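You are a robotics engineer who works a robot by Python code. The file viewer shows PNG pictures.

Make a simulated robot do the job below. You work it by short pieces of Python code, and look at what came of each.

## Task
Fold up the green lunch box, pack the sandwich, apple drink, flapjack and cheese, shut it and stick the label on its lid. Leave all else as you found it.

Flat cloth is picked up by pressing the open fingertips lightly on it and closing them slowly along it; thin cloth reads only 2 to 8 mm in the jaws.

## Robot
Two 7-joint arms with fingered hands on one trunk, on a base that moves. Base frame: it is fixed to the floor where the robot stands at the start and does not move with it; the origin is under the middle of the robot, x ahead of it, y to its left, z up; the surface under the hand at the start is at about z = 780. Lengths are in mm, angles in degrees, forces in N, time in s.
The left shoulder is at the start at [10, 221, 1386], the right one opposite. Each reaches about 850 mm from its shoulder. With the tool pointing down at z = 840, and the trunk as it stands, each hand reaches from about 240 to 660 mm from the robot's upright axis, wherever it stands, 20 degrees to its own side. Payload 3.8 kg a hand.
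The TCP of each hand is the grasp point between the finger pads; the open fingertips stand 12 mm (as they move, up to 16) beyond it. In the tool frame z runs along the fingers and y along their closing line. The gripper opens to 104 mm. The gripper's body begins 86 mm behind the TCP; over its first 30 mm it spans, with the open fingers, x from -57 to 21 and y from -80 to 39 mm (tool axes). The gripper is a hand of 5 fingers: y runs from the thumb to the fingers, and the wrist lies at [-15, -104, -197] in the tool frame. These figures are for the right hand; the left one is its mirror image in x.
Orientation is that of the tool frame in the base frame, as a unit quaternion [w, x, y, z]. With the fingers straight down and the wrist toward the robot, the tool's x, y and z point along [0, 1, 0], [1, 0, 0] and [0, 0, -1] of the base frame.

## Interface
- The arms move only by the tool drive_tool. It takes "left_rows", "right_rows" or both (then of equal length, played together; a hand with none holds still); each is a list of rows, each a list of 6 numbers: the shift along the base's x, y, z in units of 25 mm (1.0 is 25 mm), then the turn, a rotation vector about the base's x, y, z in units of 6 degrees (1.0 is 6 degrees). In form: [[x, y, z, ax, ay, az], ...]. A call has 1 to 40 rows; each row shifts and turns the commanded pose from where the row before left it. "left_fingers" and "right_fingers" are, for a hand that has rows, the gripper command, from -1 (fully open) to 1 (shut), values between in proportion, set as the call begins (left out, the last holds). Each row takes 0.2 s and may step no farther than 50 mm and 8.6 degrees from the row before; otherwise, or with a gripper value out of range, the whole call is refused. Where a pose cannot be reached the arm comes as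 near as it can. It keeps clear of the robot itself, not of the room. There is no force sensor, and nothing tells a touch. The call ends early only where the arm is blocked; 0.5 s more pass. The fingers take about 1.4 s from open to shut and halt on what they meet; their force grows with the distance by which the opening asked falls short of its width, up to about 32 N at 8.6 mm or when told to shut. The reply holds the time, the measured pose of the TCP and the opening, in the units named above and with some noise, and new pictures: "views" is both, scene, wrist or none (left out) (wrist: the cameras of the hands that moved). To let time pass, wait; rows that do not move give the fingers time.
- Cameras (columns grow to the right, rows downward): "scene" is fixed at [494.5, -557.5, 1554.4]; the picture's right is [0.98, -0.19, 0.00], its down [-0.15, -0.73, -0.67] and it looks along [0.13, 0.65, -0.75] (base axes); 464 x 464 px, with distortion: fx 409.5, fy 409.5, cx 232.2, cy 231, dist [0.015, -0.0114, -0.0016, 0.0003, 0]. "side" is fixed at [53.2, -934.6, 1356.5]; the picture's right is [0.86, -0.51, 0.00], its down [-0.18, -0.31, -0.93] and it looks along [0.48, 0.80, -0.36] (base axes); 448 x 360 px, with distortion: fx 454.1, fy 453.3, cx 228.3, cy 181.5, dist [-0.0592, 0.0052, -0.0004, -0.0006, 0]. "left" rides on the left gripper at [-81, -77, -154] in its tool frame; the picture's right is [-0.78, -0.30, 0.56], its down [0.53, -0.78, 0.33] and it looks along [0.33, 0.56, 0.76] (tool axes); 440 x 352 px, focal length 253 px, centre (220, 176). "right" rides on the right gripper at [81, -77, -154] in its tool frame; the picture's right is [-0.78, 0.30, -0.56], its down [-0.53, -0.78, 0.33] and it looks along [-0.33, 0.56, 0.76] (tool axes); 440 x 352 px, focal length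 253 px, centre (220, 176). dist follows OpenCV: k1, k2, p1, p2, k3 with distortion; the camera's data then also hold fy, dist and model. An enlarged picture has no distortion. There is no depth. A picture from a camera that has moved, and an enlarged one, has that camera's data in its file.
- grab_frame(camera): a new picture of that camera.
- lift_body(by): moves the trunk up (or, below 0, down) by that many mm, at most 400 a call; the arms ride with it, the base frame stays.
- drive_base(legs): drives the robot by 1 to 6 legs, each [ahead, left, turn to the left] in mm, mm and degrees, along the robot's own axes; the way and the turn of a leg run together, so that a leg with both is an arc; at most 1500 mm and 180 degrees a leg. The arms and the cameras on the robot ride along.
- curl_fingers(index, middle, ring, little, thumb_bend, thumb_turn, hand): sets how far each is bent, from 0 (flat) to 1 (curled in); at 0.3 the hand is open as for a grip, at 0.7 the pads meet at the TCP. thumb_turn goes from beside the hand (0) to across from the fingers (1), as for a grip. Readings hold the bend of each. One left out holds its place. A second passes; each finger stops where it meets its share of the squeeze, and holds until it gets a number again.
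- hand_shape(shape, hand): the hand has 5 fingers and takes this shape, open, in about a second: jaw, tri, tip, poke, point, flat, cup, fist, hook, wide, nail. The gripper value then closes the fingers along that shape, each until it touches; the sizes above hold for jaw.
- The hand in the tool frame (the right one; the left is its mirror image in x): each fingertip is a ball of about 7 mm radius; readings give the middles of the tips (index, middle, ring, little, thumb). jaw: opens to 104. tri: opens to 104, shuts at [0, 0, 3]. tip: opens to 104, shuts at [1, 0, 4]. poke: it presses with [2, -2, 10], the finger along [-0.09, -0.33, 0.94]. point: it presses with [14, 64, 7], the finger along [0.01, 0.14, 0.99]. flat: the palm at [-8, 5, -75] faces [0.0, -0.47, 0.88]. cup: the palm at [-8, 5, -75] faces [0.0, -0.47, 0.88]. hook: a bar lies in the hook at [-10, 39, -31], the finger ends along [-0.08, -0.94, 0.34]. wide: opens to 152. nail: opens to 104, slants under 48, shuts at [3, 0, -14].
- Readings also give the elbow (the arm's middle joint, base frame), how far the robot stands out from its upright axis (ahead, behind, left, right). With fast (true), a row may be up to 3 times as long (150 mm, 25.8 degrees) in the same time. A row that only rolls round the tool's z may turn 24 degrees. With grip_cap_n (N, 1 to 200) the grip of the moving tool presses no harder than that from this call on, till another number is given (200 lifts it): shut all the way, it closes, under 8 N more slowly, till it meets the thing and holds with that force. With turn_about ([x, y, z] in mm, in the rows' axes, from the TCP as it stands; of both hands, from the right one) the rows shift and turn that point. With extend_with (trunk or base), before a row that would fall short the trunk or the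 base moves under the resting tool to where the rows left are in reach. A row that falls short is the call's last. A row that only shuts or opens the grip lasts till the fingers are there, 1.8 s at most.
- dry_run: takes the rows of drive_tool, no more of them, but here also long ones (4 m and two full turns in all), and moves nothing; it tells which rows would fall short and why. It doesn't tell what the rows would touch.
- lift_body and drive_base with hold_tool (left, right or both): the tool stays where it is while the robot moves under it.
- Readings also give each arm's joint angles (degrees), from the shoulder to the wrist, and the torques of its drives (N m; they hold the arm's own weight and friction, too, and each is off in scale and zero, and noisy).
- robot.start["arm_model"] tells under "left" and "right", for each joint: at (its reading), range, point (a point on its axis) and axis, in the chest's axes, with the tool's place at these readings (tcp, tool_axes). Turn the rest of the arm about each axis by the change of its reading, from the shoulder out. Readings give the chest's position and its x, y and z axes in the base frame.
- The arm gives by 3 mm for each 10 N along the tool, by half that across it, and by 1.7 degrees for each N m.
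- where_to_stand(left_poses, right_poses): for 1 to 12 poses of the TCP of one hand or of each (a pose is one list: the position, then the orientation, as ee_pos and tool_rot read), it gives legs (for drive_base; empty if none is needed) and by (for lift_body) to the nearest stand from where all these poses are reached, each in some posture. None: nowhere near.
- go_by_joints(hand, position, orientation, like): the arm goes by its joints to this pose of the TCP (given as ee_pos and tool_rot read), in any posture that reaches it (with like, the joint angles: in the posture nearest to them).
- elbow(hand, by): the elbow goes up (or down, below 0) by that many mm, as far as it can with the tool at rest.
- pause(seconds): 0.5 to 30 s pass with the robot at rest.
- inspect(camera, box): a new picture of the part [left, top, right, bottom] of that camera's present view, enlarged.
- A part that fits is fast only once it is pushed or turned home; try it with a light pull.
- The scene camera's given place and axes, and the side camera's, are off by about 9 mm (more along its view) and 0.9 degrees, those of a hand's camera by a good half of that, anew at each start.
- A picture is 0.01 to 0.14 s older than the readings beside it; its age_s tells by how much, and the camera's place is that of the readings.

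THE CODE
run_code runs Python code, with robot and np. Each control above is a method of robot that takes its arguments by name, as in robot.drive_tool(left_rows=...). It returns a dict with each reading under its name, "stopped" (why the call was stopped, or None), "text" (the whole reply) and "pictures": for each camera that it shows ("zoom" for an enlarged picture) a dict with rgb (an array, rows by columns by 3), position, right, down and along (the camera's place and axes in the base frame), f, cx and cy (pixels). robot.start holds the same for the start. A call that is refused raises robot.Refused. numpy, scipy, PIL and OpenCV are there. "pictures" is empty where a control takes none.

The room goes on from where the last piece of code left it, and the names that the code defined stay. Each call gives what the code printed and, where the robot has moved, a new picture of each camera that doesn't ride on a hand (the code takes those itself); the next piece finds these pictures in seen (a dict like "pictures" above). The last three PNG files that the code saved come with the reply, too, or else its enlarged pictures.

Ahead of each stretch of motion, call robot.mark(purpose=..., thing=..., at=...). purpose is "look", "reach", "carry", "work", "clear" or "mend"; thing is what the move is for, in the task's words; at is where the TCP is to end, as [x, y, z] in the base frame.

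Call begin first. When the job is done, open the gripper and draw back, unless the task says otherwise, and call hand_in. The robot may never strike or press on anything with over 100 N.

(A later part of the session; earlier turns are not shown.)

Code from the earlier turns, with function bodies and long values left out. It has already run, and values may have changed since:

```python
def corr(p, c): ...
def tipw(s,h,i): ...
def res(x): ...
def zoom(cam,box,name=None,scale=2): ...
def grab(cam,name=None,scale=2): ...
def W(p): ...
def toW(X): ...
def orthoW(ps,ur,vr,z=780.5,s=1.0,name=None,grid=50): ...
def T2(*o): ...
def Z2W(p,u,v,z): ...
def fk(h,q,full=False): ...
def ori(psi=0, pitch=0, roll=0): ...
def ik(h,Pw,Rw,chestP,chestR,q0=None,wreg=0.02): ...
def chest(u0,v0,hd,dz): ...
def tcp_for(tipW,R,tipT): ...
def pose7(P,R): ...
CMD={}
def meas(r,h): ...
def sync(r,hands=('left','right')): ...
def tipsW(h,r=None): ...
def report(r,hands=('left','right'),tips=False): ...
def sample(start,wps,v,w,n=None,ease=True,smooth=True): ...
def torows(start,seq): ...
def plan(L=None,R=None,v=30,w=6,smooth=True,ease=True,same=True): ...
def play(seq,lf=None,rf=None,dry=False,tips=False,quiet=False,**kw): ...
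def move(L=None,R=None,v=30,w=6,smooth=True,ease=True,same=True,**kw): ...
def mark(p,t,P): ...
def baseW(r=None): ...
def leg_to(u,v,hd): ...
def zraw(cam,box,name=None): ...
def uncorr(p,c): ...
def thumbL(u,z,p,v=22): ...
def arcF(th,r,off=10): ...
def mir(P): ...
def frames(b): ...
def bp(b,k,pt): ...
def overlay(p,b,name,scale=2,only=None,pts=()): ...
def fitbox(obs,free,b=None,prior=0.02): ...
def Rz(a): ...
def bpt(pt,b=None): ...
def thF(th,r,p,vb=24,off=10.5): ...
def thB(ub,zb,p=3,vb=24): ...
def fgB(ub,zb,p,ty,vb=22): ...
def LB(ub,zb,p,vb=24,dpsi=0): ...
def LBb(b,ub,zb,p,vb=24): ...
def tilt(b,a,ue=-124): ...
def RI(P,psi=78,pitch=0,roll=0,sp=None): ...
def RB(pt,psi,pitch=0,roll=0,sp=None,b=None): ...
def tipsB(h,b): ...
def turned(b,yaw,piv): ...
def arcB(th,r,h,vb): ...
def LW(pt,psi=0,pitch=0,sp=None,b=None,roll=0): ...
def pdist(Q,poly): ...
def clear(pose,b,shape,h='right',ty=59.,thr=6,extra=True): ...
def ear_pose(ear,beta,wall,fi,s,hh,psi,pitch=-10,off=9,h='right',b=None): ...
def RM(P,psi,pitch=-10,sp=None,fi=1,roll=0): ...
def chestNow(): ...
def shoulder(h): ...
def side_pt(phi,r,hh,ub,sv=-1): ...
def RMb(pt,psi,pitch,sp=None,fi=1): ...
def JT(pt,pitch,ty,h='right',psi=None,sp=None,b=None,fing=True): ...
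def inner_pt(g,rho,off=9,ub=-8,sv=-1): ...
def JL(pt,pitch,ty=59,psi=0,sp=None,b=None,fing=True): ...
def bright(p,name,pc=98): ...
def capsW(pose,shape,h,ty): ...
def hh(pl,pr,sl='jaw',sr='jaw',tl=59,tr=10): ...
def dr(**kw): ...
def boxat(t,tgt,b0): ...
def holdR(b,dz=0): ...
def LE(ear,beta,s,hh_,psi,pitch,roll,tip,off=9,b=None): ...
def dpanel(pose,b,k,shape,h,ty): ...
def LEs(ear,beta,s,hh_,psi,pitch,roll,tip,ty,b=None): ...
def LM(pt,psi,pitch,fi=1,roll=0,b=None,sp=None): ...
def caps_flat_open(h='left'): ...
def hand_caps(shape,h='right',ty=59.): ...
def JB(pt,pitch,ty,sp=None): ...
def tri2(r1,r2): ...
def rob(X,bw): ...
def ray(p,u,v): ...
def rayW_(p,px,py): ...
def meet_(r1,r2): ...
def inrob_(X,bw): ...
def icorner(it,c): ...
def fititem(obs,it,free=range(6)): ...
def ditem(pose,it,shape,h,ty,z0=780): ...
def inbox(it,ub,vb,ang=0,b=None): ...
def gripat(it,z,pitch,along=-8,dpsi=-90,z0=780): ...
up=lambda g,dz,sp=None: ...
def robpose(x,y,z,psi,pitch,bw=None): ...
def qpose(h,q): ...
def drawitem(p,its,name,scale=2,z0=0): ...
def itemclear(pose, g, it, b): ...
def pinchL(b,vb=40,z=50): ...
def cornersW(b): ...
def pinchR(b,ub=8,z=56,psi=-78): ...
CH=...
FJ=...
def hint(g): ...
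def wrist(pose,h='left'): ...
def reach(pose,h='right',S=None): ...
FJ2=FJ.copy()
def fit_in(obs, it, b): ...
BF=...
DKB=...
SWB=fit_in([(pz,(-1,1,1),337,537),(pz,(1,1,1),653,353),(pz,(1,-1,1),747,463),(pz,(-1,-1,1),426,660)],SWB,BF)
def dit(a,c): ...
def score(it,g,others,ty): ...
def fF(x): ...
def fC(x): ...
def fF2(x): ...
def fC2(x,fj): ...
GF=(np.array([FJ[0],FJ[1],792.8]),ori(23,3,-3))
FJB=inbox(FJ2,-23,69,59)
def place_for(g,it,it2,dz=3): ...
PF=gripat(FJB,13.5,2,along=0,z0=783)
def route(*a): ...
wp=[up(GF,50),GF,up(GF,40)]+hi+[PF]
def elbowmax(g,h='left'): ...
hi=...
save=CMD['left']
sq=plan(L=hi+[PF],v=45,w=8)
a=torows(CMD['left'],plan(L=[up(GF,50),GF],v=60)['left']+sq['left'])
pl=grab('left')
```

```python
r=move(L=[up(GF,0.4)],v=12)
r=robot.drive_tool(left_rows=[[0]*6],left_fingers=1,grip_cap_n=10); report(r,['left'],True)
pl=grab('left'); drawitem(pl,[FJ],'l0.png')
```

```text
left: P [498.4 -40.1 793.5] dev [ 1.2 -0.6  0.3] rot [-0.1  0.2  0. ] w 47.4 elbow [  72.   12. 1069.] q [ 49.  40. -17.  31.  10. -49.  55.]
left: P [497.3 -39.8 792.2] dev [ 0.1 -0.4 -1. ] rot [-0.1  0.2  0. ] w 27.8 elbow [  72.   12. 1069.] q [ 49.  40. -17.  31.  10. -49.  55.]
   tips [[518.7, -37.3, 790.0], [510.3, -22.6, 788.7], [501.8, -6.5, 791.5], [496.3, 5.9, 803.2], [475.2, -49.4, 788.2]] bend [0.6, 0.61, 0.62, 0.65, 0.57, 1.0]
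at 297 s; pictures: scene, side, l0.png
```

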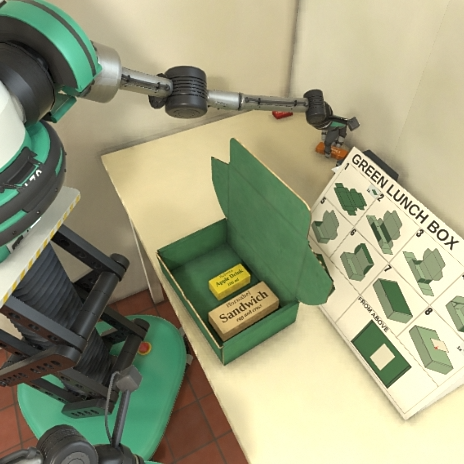

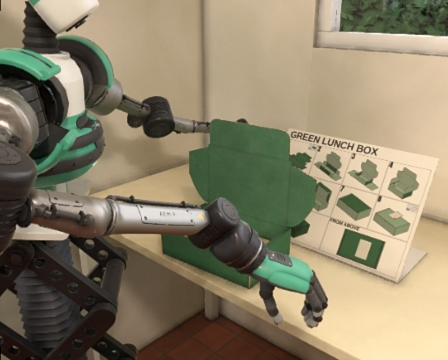

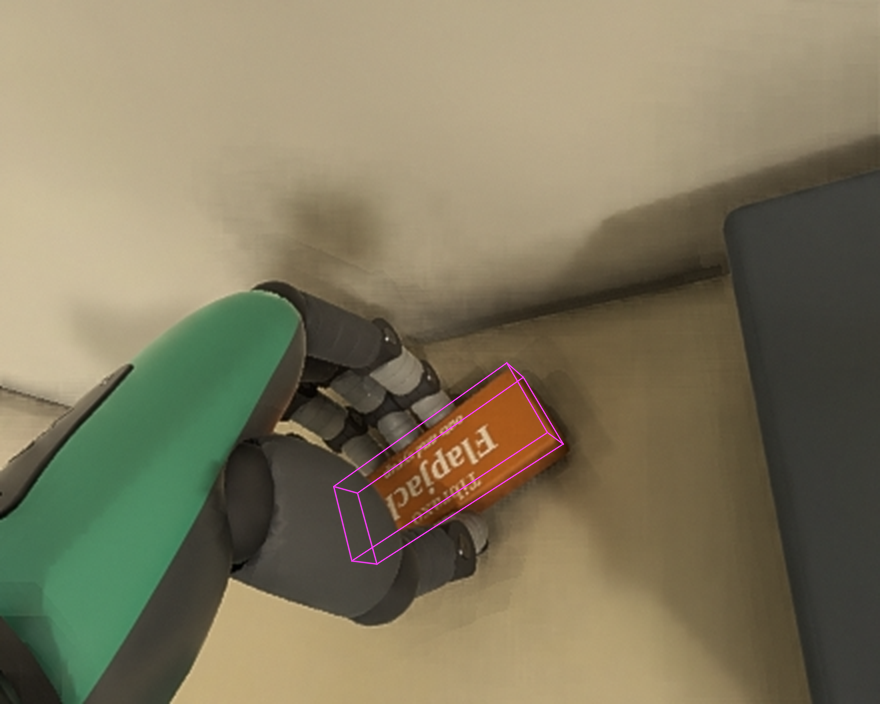

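```python
FJh=FJ2.copy(); FJh[:2]-=3.5*np.array([np.cos(np.radians(27.6)),np.sin(np.radians(27.6))])
best=[]
for ub in (-26,-23,-20,-17):
  for vb in (66,69,72):
    for ang in (56,60,64,68):
        it=inbox(FJ2,ub,vb,ang); g=place_for(GF,FJh,it); best.append((round(score(it,g,[DKB,SWB],27),1),ub,vb,ang))
best.sort(reverse=True); print(best[:5])
FJB=inbox(FJ2,*best[0][1:]); PF=place_for(GF,FJh,FJB); print(PF[0],reach(PF,'left'))
hi=route((470,-48,870,18,3),(310,-115,1065,-8,5),(130,-225,1152,-38,5),(-12,-305,1127,-56,0),(-34,-324,1000,-55,-3),(-38,-302,895,-45,-2))
sq=plan(L=hi,v=42,w=8); print(min(reach(p,'left') for p in sq['left']))
t=dr(L=hi+[up(PF,45),PF],v=42,w=8); print(t)
if 'every row' in t[1]:
    mark('carry','flapjack',PF[0])
    r=play(sq,tips=True)
    pl=grab('left'); overlay(pl,BF,'l0.png')
```

```text
[(np.float64(1.8), -23, 69, 64), (np.float64(1.8), -26, 69, 64), (np.float64(0.9), -26, 69, 68), (np.float64(0.9), -26, 66, 68), (np.float64(0.7), -17, 72, 60)]
[ -38.1 -264.7  795.8] 304
263
(29, 'every row is in reach')
left: P [ -37.1 -303.4  894.1] dev [ 0.9 -1.4 -0.9] rot [-0.1  0.1  0.2] w 27.3 elbow [  70.   57. 1075.] q [ 49.  52. -74. 140.  22. -89.  78.]
   tips [[-27.1, -321.5, 890.1], [-16.3, -308.7, 889.6], [-4.6, -296.5, 893.4], [5.2, -286.4, 905.8], [-53.3, -285.8, 892.4]] bend [0.6, 0.61, 0.62, 0.65, 0.57, 1.0]
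at 302 s; pictures: scene, side, l0.png
```

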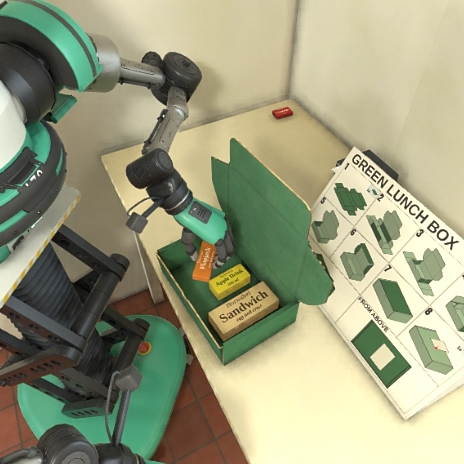

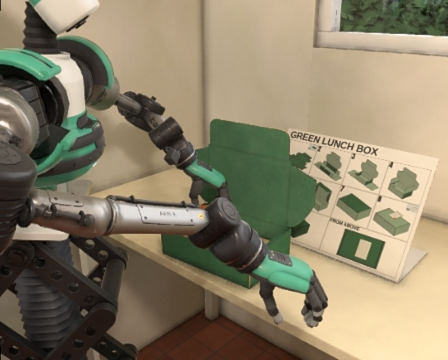

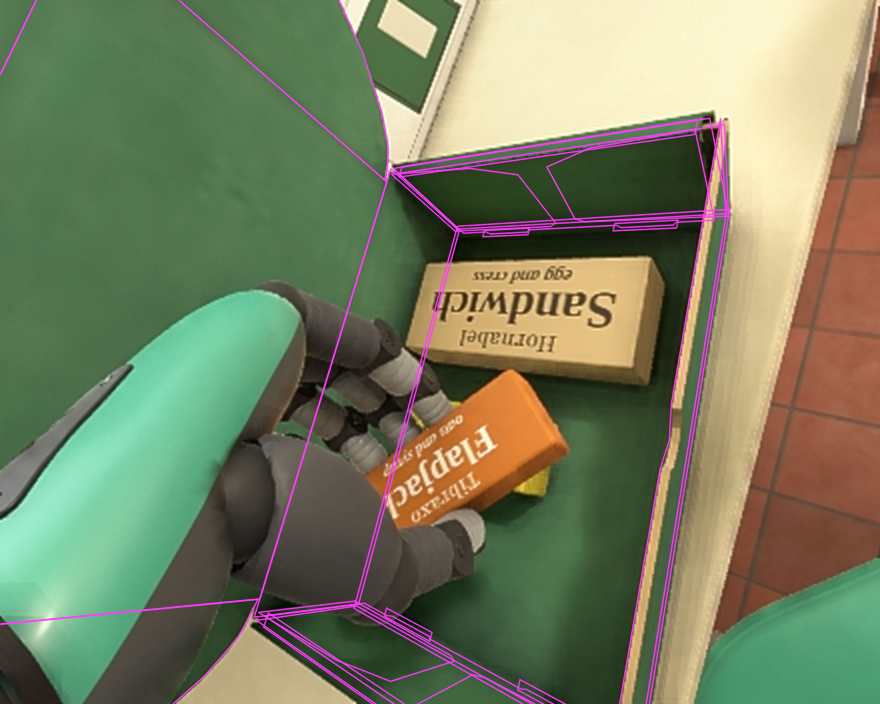

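```python
wp=[(PF[0]+[2,-7,48],PF[1]),up(PF,14)]
sq=plan(L=wp,v=20); print([(itemclear(p,GF,FJh,BF),clear(p,BF,'jaw','left',24,thr=5),ditem(p,DKB,'jaw','left',22,783)) for p in sq['left']])
r=play(sq,tips=True); print(tipsB('left',BF))
pl=grab('left'); drawitem(pl,[FJB,DKB,SWB],'l0.png',z0=3); pz=zoom('scene',[130,200,300,370]); overlay(pz,BF,'s0.png')
```

```text
[((30.0, 'F'), '', {}), ((28.5, 'F'), '', {}), ((25.7, 'iL'), '', {}), ((19.0, 'iL'), '', {}), ((14.1, 'iL'), '', {}), ((11.0, 'iL'), '', {}), ((9.8, 'iL'), '', {})]
left: P [ -36.5 -264.5  810.6] dev [1.7 0.1 0.8] rot [-0.1 -0.4  0.1] w 27.8 elbow [  44.   83. 1040.] q [ 36.  52. -83. 135.  -3. -92. 101.]
   tips [[-20.8, -278.6, 808.8], [-14.7, -262.7, 806.0], [-10.1, -246.0, 809.9], [-2.9, -233.6, 821.9], [-56.9, -253.6, 806.2]] bend [0.6, 0.61, 0.63, 0.65, 0.58, 1.0]
[[ -3.8  52.1  25.8]
 [  3.7  67.4  23. ]
 [  9.7  83.6  26.9]
 [ 17.9  95.4  38.9]
 [-37.6  80.1  23.2]]
at 304 s; pictures: scene, side, l0.png, s0.png
```

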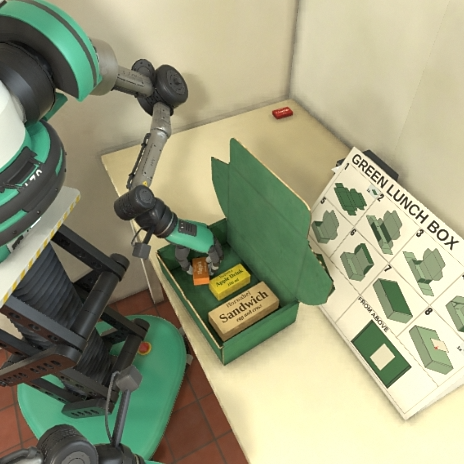

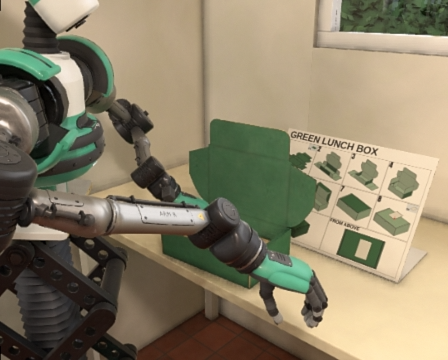

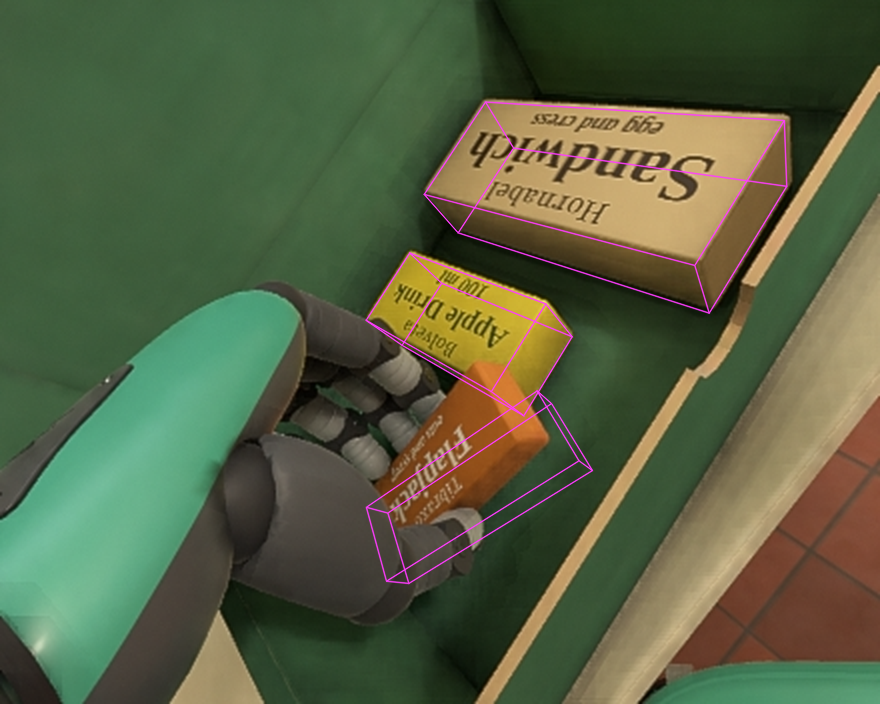

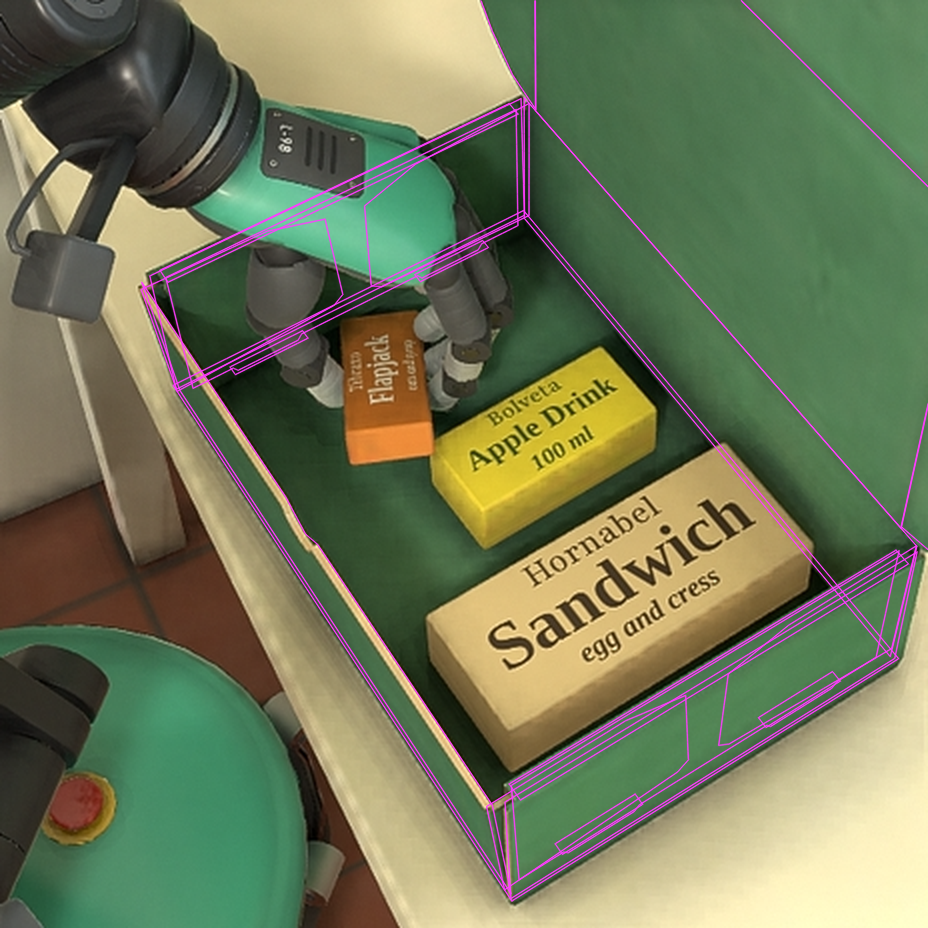

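```python
def toB(X,b=None): b=b or BF; return (np.array(X)-[b['u'],b['v'],783])@Rz(b['yaw'])
for a,c in (((432,425),(472,366)),((347,429),(517,439)),((433,455),(500,364)),((350,463),(549,439))):
    X,e=T2((pz,*a),(pl,*c)); print(np.round(toB(X),1),e)
pl2=zoom('left',[170,150,300,280],'l1.png'); pz2=zoom('scene',[180,245,230,295],'s1.png')
print([np.round(toB(icorner(DKB,c)+[0,0,3]),1) for c in ((-1,1,1),(-1,-1,1))],[np.round(toB(icorner(FJB,(a,c,0))+[0,0,3]),1) for a in (-1,1) for c in (-1,1)])
```

```text
[-20.2  28.8  46.2] [0.8 0.8]
[-51.3  41.8  50.3] [0.5 0.5]
[-23.9  22.3  37.3] [1.3 1.3]
[-54.   36.   37.1] [0.1 0.1]
[array([-20.4,  32.4,  29.4]), array([-19.3,  -6.5,  29.4])] [array([-28.1,  22.3,   0. ]), array([-56.7,  36.2,   0. ]), array([ 10.7, 101.8,   0. ]), array([-17.9, 115.7,   0. ])]
at 304 s; pictures: l1.png, s1.png
```

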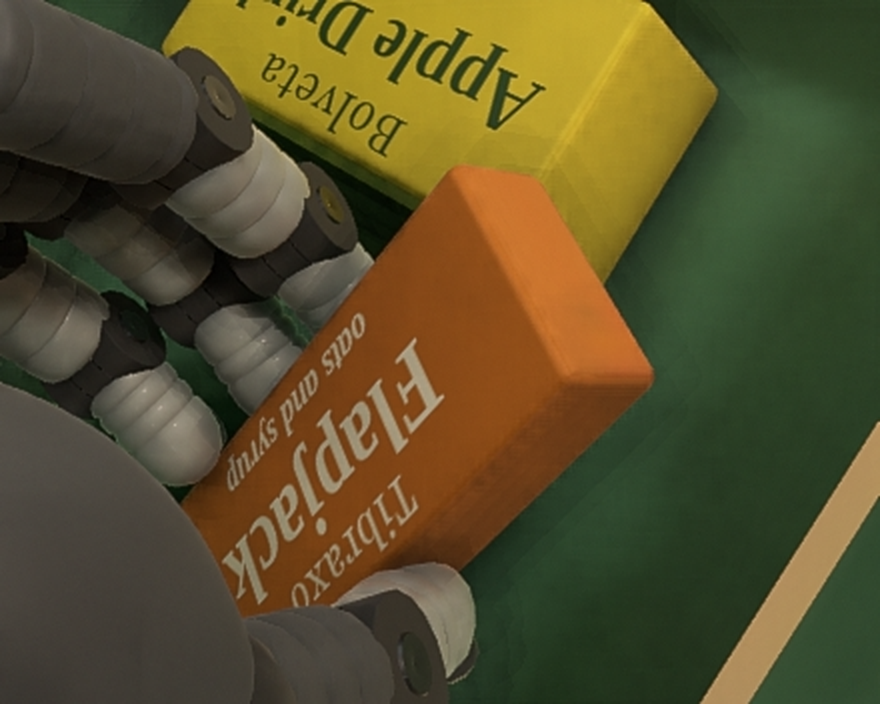

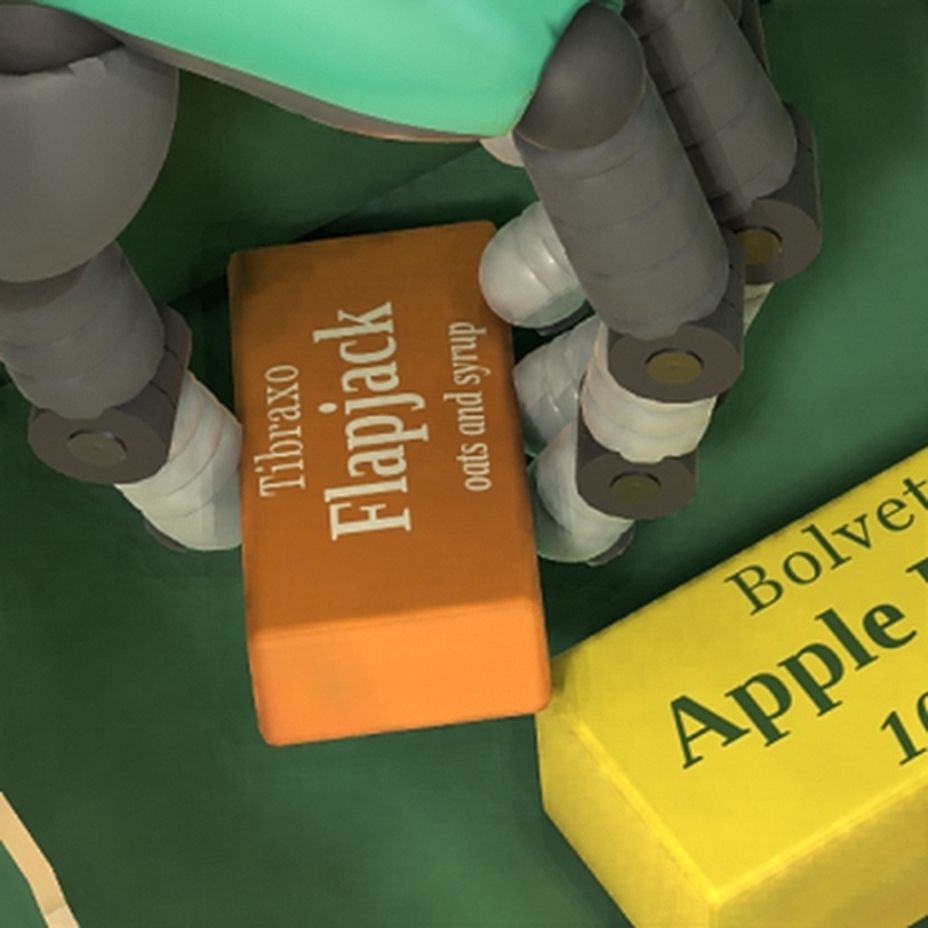

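```python
Rr=Rz(-9); dP=Rz(BF['yaw'])@np.array([-3.5,1.5,0])
G=(PF[0]+dP,Rr@PF[1])
print(clear(G,BF,'jaw','left',26,thr=8),ditem(G,DKB,'jaw','left',26,783),dr(L=[up(G,14),G],v=6,w=3))
mark('mend','flapjack',G[0])
r=move(L=[up(G,14),up(G,7)],v=6,w=3,tips=True)
pl=grab('left','l0.png'); pz2=zoom('scene',[170,235,240,305],'s1.png')
```

```text
i/floor:3.5 i/table:6.5 m/floor:2.6 m/table:5.6 r/floor:5.7 t/floor:0.4 t/table:3.4 t/F:7.6 t/sL:6.8 t/iL:4.2 {'i': -0.4} (7, 'every row is in reach')
left: P [ -41.3 -263.9  803.2] dev [ 0.5 -0.4  0.4] rot [ 0.1 -0.   0.3] w 28.5 elbow [  46.   97. 1052.] q [ 37.  56. -85. 136.  -4. -83.  96.]
   tips [[-27.0, -280.7, 800.8], [-20.1, -264.6, 800.7], [-11.2, -251.1, 802.9], [-3.3, -238.5, 814.4], [-60.7, -252.2, 799.4]] bend [0.6, 0.62, 0.63, 0.65, 0.57, 1.0]
at 305 s; pictures: scene, side, l0.png, s1.png
```

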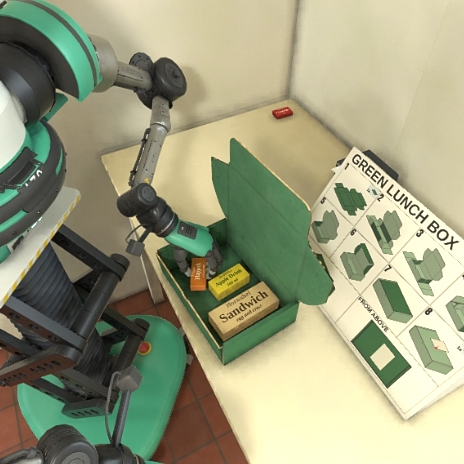

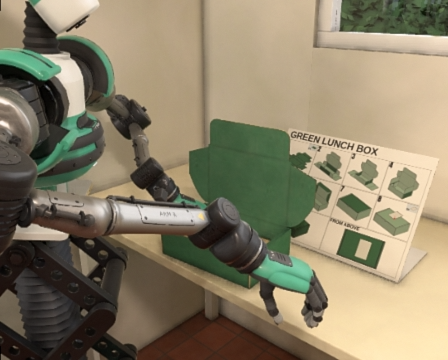

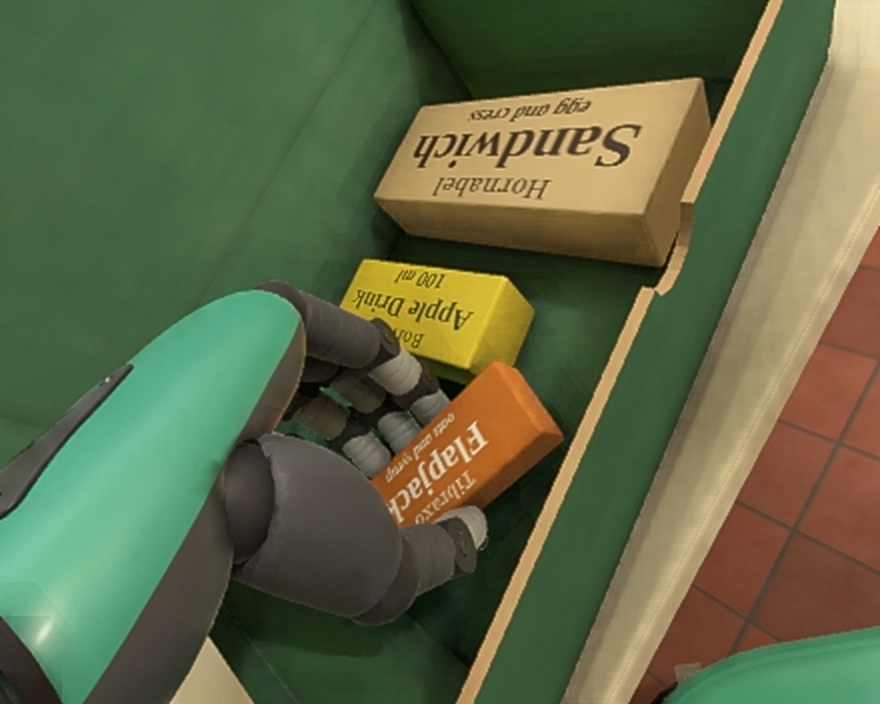

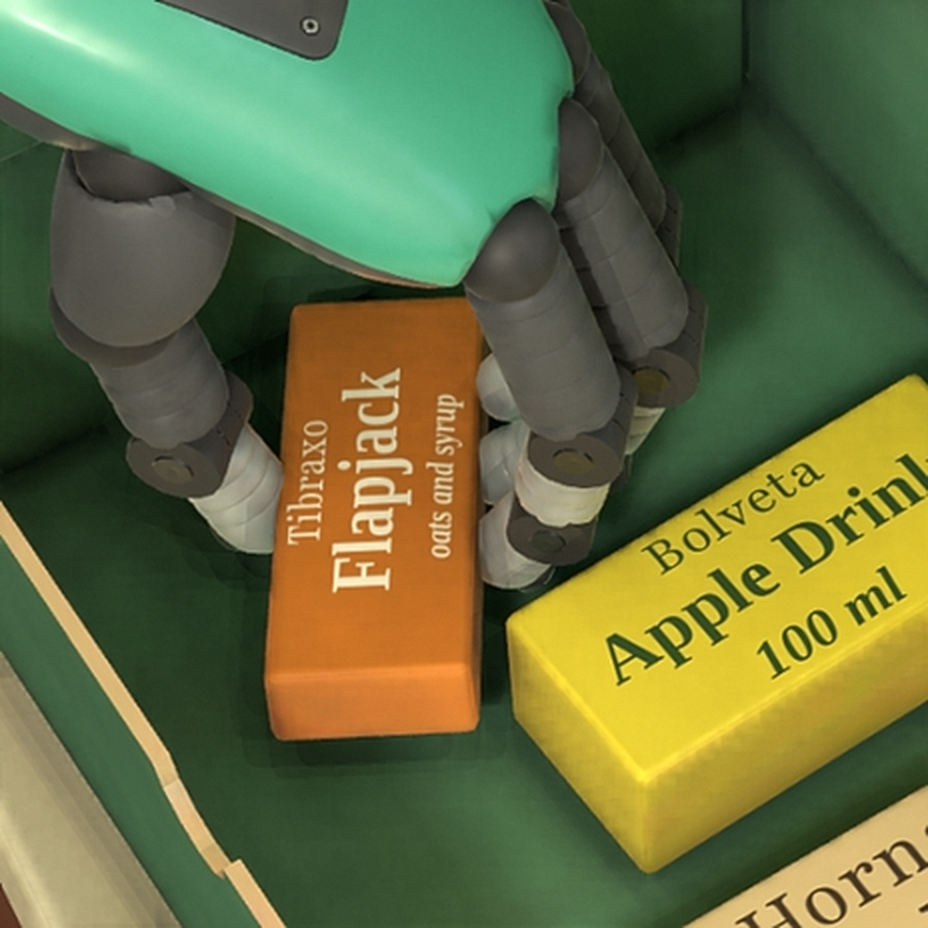

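```python
mark('carry','flapjack',G[0])
r=move(L=[up(G,0.3)],v=7,quiet=True)
mark('clear','flapjack',G[0]+[0,0,90])
r=robot.drive_tool(left_rows=[[0]*6],left_fingers=0.2); report(r,['left'],True); print(tipsB('left',BF))
pl=grab('left','l0.png')
PCH=np.array([CH[0],CH[1],792.5])
save=CMD['left']
back=route((-40,-290,880,-44,-2),(-34,-324,1000,-55,-3),(-12,-305,1120,-56,0),(130,-215,1140,-38,5),(320,-70,1050,-12,5),(440,130,900,0,4))
for psi,pi,ro in ((-3,2,0),(3,3,0),(3,3,6),(5,4,6),(5,4,10)):
    g=(PCH+[-1,-2,0],ori(psi,pi,ro)); print(psi,pi,ro,reach(g,'left'),dr(L=back+[up(g,30),g],v=50,w=8))
```

```text
left: P [ -40.6 -263.7  796.6] dev [ 1.2 -0.2  0.5] rot [-0.1  0.   0.4] w 43.7 elbow [  45.   98. 1055.] q [ 36.  56. -85. 135.  -4. -82.  96.]
   tips [[-20.3, -285.0, 794.7], [-12.7, -270.3, 794.0], [-2.2, -257.0, 796.3], [7.5, -245.1, 808.1], [-66.1, -246.2, 791.7]] bend [0.54, 0.54, 0.54, 0.55, 0.53, 1.0]
[[ -3.8  45.7  11.7]
 [  5.   59.7  11. ]
 [ 16.6  72.1  13.3]
 [ 27.3  83.1  25.1]
 [-46.2  88.3   8.7]]
-3 2 0 630 (26, 'left hand would fall short: row 26 (row 26: the arm is stretched; short by 20.0 mm and 0.0 degrees; the last pose is in reach with the trunk moved by -150.0 mm; with extend_with the robot looks for a place from which the rows are ')
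3 3 0 623 (26, 'every row is in reach')
3 3 6 617 (26, 'every row is in reach')
5 4 6 614 (26, 'every row is in reach')
5 4 10 612 (26, 'every row is in reach')
at 307 s; pictures: scene, side, l0.png
```

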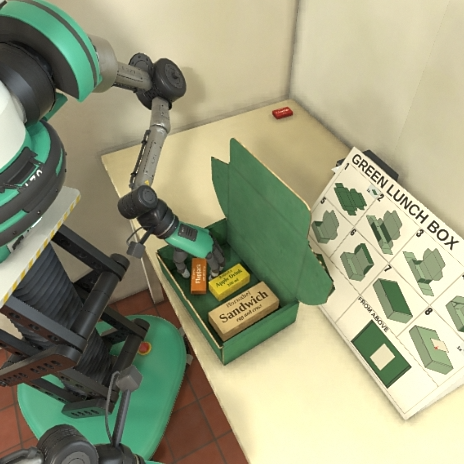

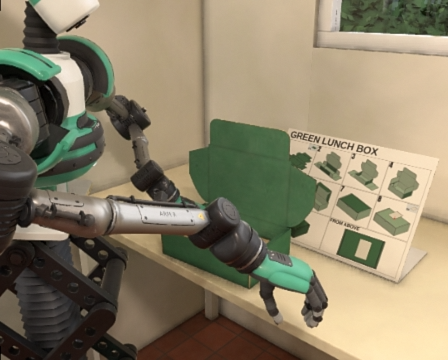

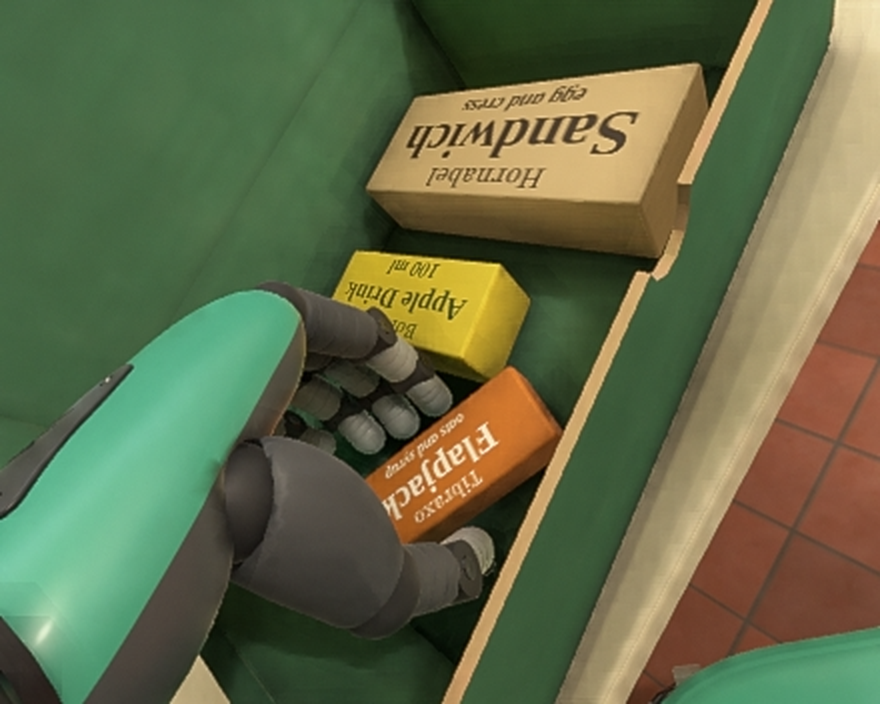

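```python
GC=(PCH+[-0.5,-2.5,0],ori(2,3,5))
back=[(G[0]+[1,-3,38],G[1],16)]+route((-38,-296,892,-45,-2),(-34,-324,1000,-55,-3),(-12,-305,1122,-56,0),(130,-215,1140,-38,5),(330,-70,1040,-12,5),(445,120,905,0,4))+[up(GC,55)]
sq=plan(L=back,v=45,w=8)
print([(reach(p,'left'),elbowmax(p),clear(p,BF,'jaw','left',28,thr=6)) for p in sq['left']])
t=dr(L=back+[GC],v=45,w=8); print(t,reach(GC,'left'))
if 'every row' in t[1] and max(elbowmax(p) for p in sq['left'])<228:
    mark('reach','cheese',GC[0])
    r=play(sq,tips=True)
    pl=grab('left'); drawitem(pl,[CH],'l0.png'); pz=zoom('scene',[150,220,310,380]); overlay(pz,BF,'s0.png')
```

```text
[(294, 150, 'm/floor:5.4 t/floor:3.0 t/iL:3.8'), (286, 149, 't/iL:4.6'), (272, 144, ''), (264, 114, ''), (263, 74, ''), (262, 46, ''), (264, 33, ''), (262, 42, ''), (266, 70, ''), (269, 97, ''), (266, 118, ''), (267, 150, ''), (275, 179, ''), (286, 199, ''), (302, 210, ''), (319, 217, ''), (337, 222, ''), (357, 224, ''), (378, 226, ''), (398, 226, ''), (419, 229, ''), (441, 230, ''), (464, 230, ''), (488, 228, ''), (513, 223, ''), (540, 215, ''), (566, 201, ''), (589, 183, ''), (601, 170, '')]
(30, 'every row is in reach') 619
at 307 s; pictures: scene, side
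```

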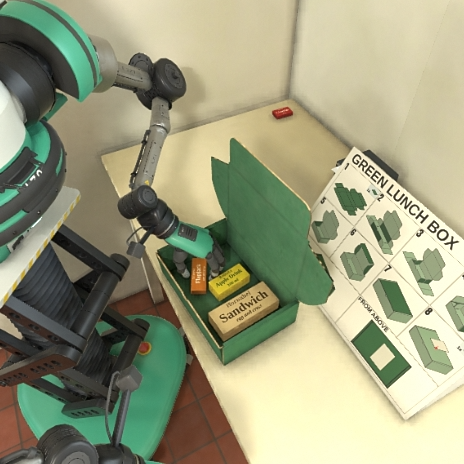

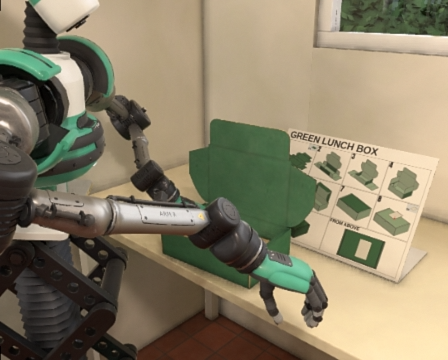

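```python
back=[(G[0]+[1,-3,38],G[1],16)]+route((-38,-296,892,-45,-2),(-34,-324,1000,-55,-3),(-12,-305,1122,-56,0),(130,-228,1140,-38,5),(345,-95,1040,-12,5),(455,105,905,0,4))+[up(GC,55)]
sq=plan(L=back,v=45,w=8); em=max(elbowmax(p) for p in sq['left'])
t=dr(L=back+[GC],v=45,w=8); print(t,em,[clear(p,BF,'jaw','left',28,thr=12) for p in sq['left'][3:]])
if 'every row' in t[1] and em<228:
    mark('reach','cheese',GC[0])
    r=play(sq,tips=True)
    pl=grab('left'); drawitem(pl,[CH],'l0.png'); pz=zoom('scene',[150,220,310,380]); overlay(pz,BF,'s0.png')
```

```text
(30, 'every row is in reach') 212 ['', '', '', '', '', '', '', '', '', '', '', '', '', '', '', '', '', '', '', '', '', '', '', '', '', '']
Traceback (most recent call last):
  File "code202", line 7, in <module>
    r=play(sq,tips=True)
  File "code16", line 53, in play
    r=robot.drive_tool(**a,**kw)
Refused: row 9 steps farther than a row can; nothing moved
at 307 s; pictures: scene, side
```

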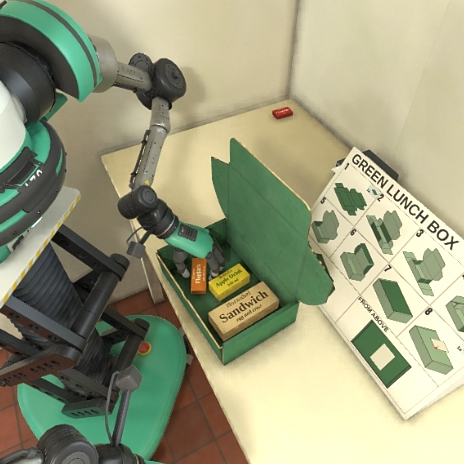

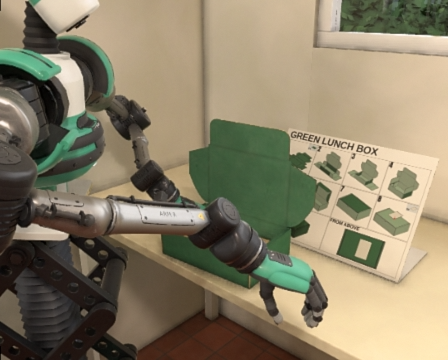

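```python
def maxstep(sq):
    return max(np.linalg.norm(np.array(torows(CMD[h],s))[:,:3],axis=1).max()*25 for h,s in sq.items())
sq=plan(L=back,v=41,w=7.5); print(maxstep(sq),len(sq['left']))
if maxstep(sq)<49.5:
    mark('reach','cheese',GC[0])
    r=play(sq,tips=True)
    pl=grab('left'); drawitem(pl,[CH],'l0.png'); pz=zoom('scene',[150,220,310,380]); overlay(pz,BF,'s0.png')
```

```text
47.938075036136205 32
left: P [475.5 196.9 844.9] dev [-0.2 -0.8 -2.6] rot [-0.4  0.1 -0.1] w 41.8 elbow [  50.  168. 1148.] q [ 37.  78. -54.  41.  88. -29.   9.]
   tips [[503.6, 190.8, 841.0], [503.5, 208.6, 843.2], [502.5, 224.8, 848.2], [503.4, 238.4, 861.9], [447.1, 195.7, 840.2]] bend [0.54, 0.54, 0.54, 0.55, 0.53, 1.0]
at 314 s; pictures: scene, side, l0.png, s0.png
```

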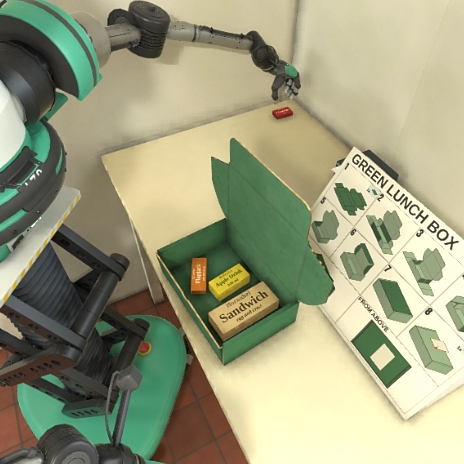

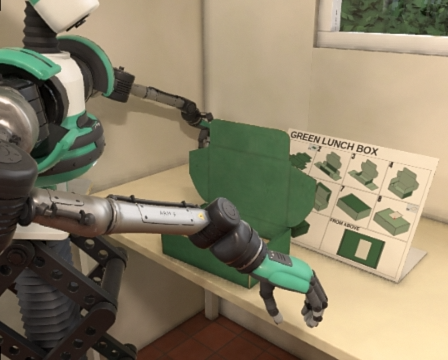

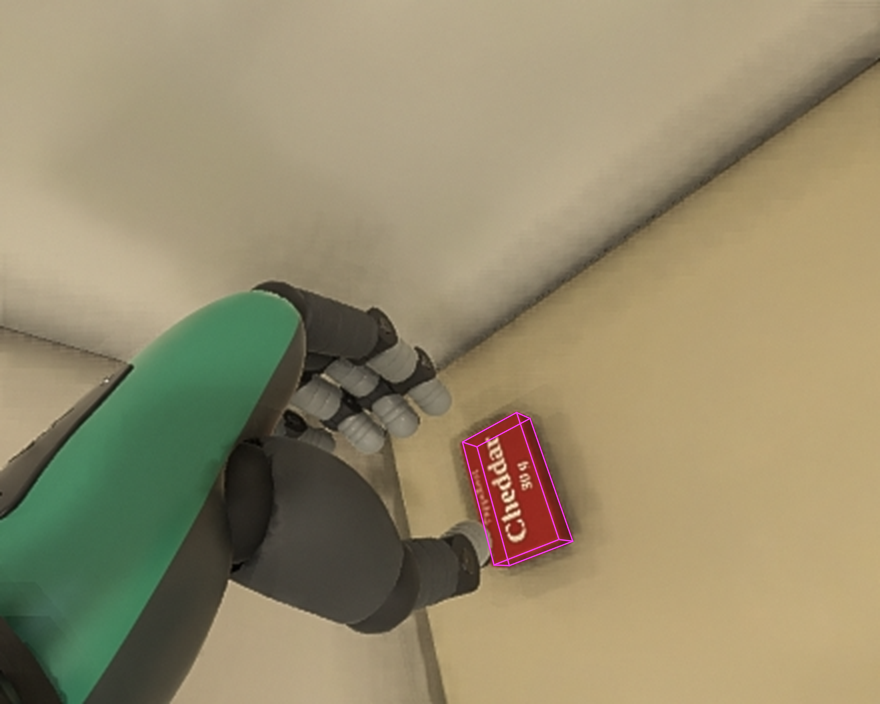

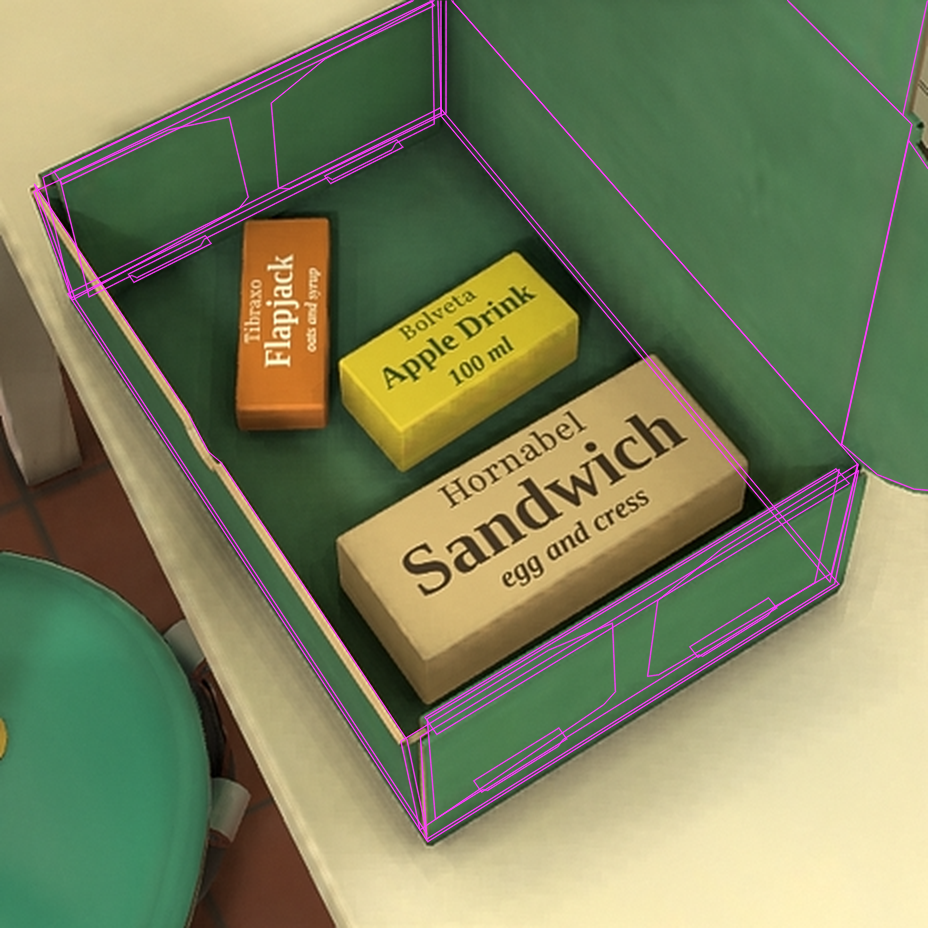

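```python
GC=(PCH+[0,-2.2,0.8],ori(1,3,5)); print(dr(L=[GC],v=13),reach(GC,'left'))
r=move(L=[GC],v=13,lf=-0.5,tips=True)
r=robot.drive_tool(left_rows=[[0]*6],left_fingers=1,grip_cap_n=9); report(r,['left'],True)
pl=grab('left'); drawitem(pl,[CH],'l0.png')
FJB=fit_in([(pz,(1,1,1),244,220),(pz,(1,-1,1),328,218),(pz,(-1,-1,1),326,402),(pz,(-1,1,1),236,402),(pz,(-1,1,0),239,430),(pz,(-1,-1,0),326,429)],FJB,BF)
DKB=fit_in([(pz,(-1,1,1),340,361),(pz,(1,1,1),517,252),(pz,(1,-1,1),578,318),(pz,(-1,-1,1),401,429),(pz,(-1,-1,0),403,471)],DKB,BF)
```

```text
(6, 'every row is in reach') 620
left: P [477.3 198.2 793.6] dev [1.1 0.2 0.3] rot [-0.3  0.2 -0.1] w 77.2 elbow [  64.  117. 1106.] q [ 41.  64. -48.  21.  94. -28. -12.]
   tips [[523.1, 191.6, 791.3], [523.0, 209.9, 793.2], [523.0, 226.1, 797.8], [521.1, 239.5, 811.5], [430.2, 197.7, 788.4]] bend [0.4, 0.4, 0.4, 0.43, 0.4, 0.99]
left: P [476.9 198.4 793.7] dev [0.7 0.4 0.4] rot [-0.3  0.2 -0.1] w 54.7 elbow [  66.  118. 1106.] q [ 41.  64. -48.  21.  93. -28. -12.]
   tips [[509.8, 193.4, 790.4], [511.5, 210.2, 792.1], [504.5, 225.8, 795.8], [519.5, 240.8, 811.3], [440.7, 198.3, 788.5]] bend [0.5, 0.49, 0.54, 0.44, 0.49, 1.0]
in box [-24.  71.] 58.6 res [ 0.9 -0.5 -0.7 -0.6 -1.2  0.9  0.6  1.8  0.8 -0.6 -0.4 -1.1]
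in box [20.7 13.6] 3.8 res [-0.2 -0.7 -0.1 -0.4  0.6 -0.3 -0.3  0.6 -0.1  0.8]
at 317 s; pictures: scene, side, l0.png
```

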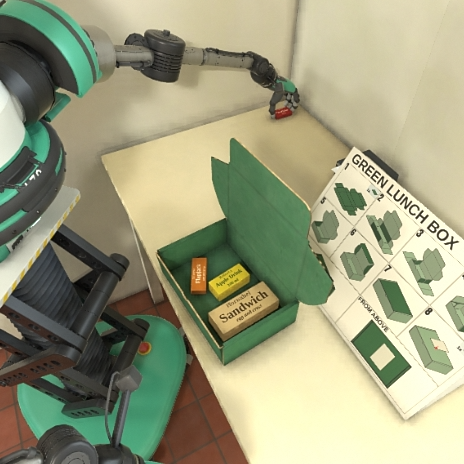

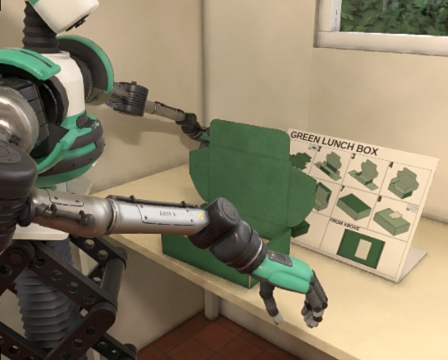

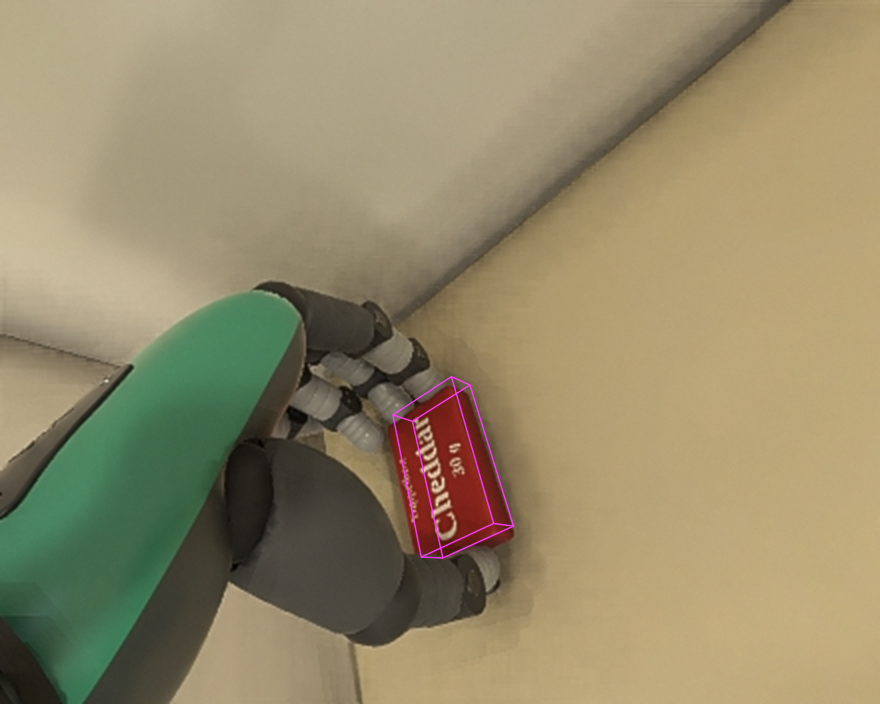

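```python
wp=[(GC[0]+[-2,-6,35],GC[1],20)]+route((440,60,900,-12,4,3),(365,-140,935,-36,4))
sq=plan(L=wp,v=38); em=max(elbowmax(p) for p in sq['left']); t=dr(L=wp,v=38); print(em,t,maxstep(sq),[clear(p,BF,'jaw','left',36,thr=30) for p in sq['left'][3:]])
def ride(P,b0,b1): 
    d=Rz(-b0[2])@np.array([P[0]-b0[0],P[1]-b0[1],0]); e=Rz(b1[2])@d; return np.round([b1[0]+e[0],b1[1]+e[1],P[2]])
def arcpose(b0,leg,t):
    th=np.radians(leg[2])*t; k=np.sin(th/2)/(th/2) if abs(th)>1e-6 else 1
    d=Rz(b0[2]+leg[2]*t/2)@np.array([leg[0],leg[1],0])*t*k; return np.array([b0[0]+d[0],b0[1]+d[1],b0[2]+leg[2]*t])
P3=(-498,-362,4); leg=leg_to(*P3); b0=baseW(); print(leg)
for t_ in (0.25,0.5,0.75,1):
    b1=arcpose(b0,leg,t_); print(np.round(b1),'L',ride(wp[-1][0],b0,b1),'elb',ride([40,150,1100],b0,b1),'R',ride(CMD['right'][0],b0,b1))
if 'every row' in t[1] and em<228 and maxstep(sq)<49.5:
    mark('carry','cheese',bpt((30,52,13),BF))
    r=play(sq,tips=True); pl=grab('left','l0.png')
```

```text
205 (14, 'every row is in reach') 42.05854470704738 ['', '', '', '', '', '', '', '', '', '', '']
[-60.96791132335288, -267.12277080904045, 46.599999999999994]
[-408. -181.  -31.] L [299. -39. 935.] elb [ -78.  180. 1100.] R [-172. -677.  889.]
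[-450. -235.  -19.] L [213.  47. 935.] elb [-200.  185. 1100.] R [-119. -673.  889.]
[-481. -296.   -8.] L [113. 114. 935.] elb [-320.  166. 1100.] R [ -67. -659.  889.]
[-498. -362.    4.] L [  0. 159. 935.] elb [-434.  123. 1100.] R [ -20. -634.  889.]
left: P [ 366.6 -142.   934.3] dev [ 1.6 -2.  -0.7] rot [-0.3 -0.1  0.1] w 54.3 elbow [  55.  173. 1169.] q [ 40.  81. -44.  92.  68. -43.  23.]
   tips [[389.8, -165.9, 932.3], [401.3, -153.5, 932.6], [405.2, -136.6, 934.8], [426.6, -132.3, 949.3], [338.5, -119.9, 928.1]] bend [0.5, 0.49, 0.54, 0.44, 0.5, 1.0]
at 321 s; pictures: scene, side, l0.png
```

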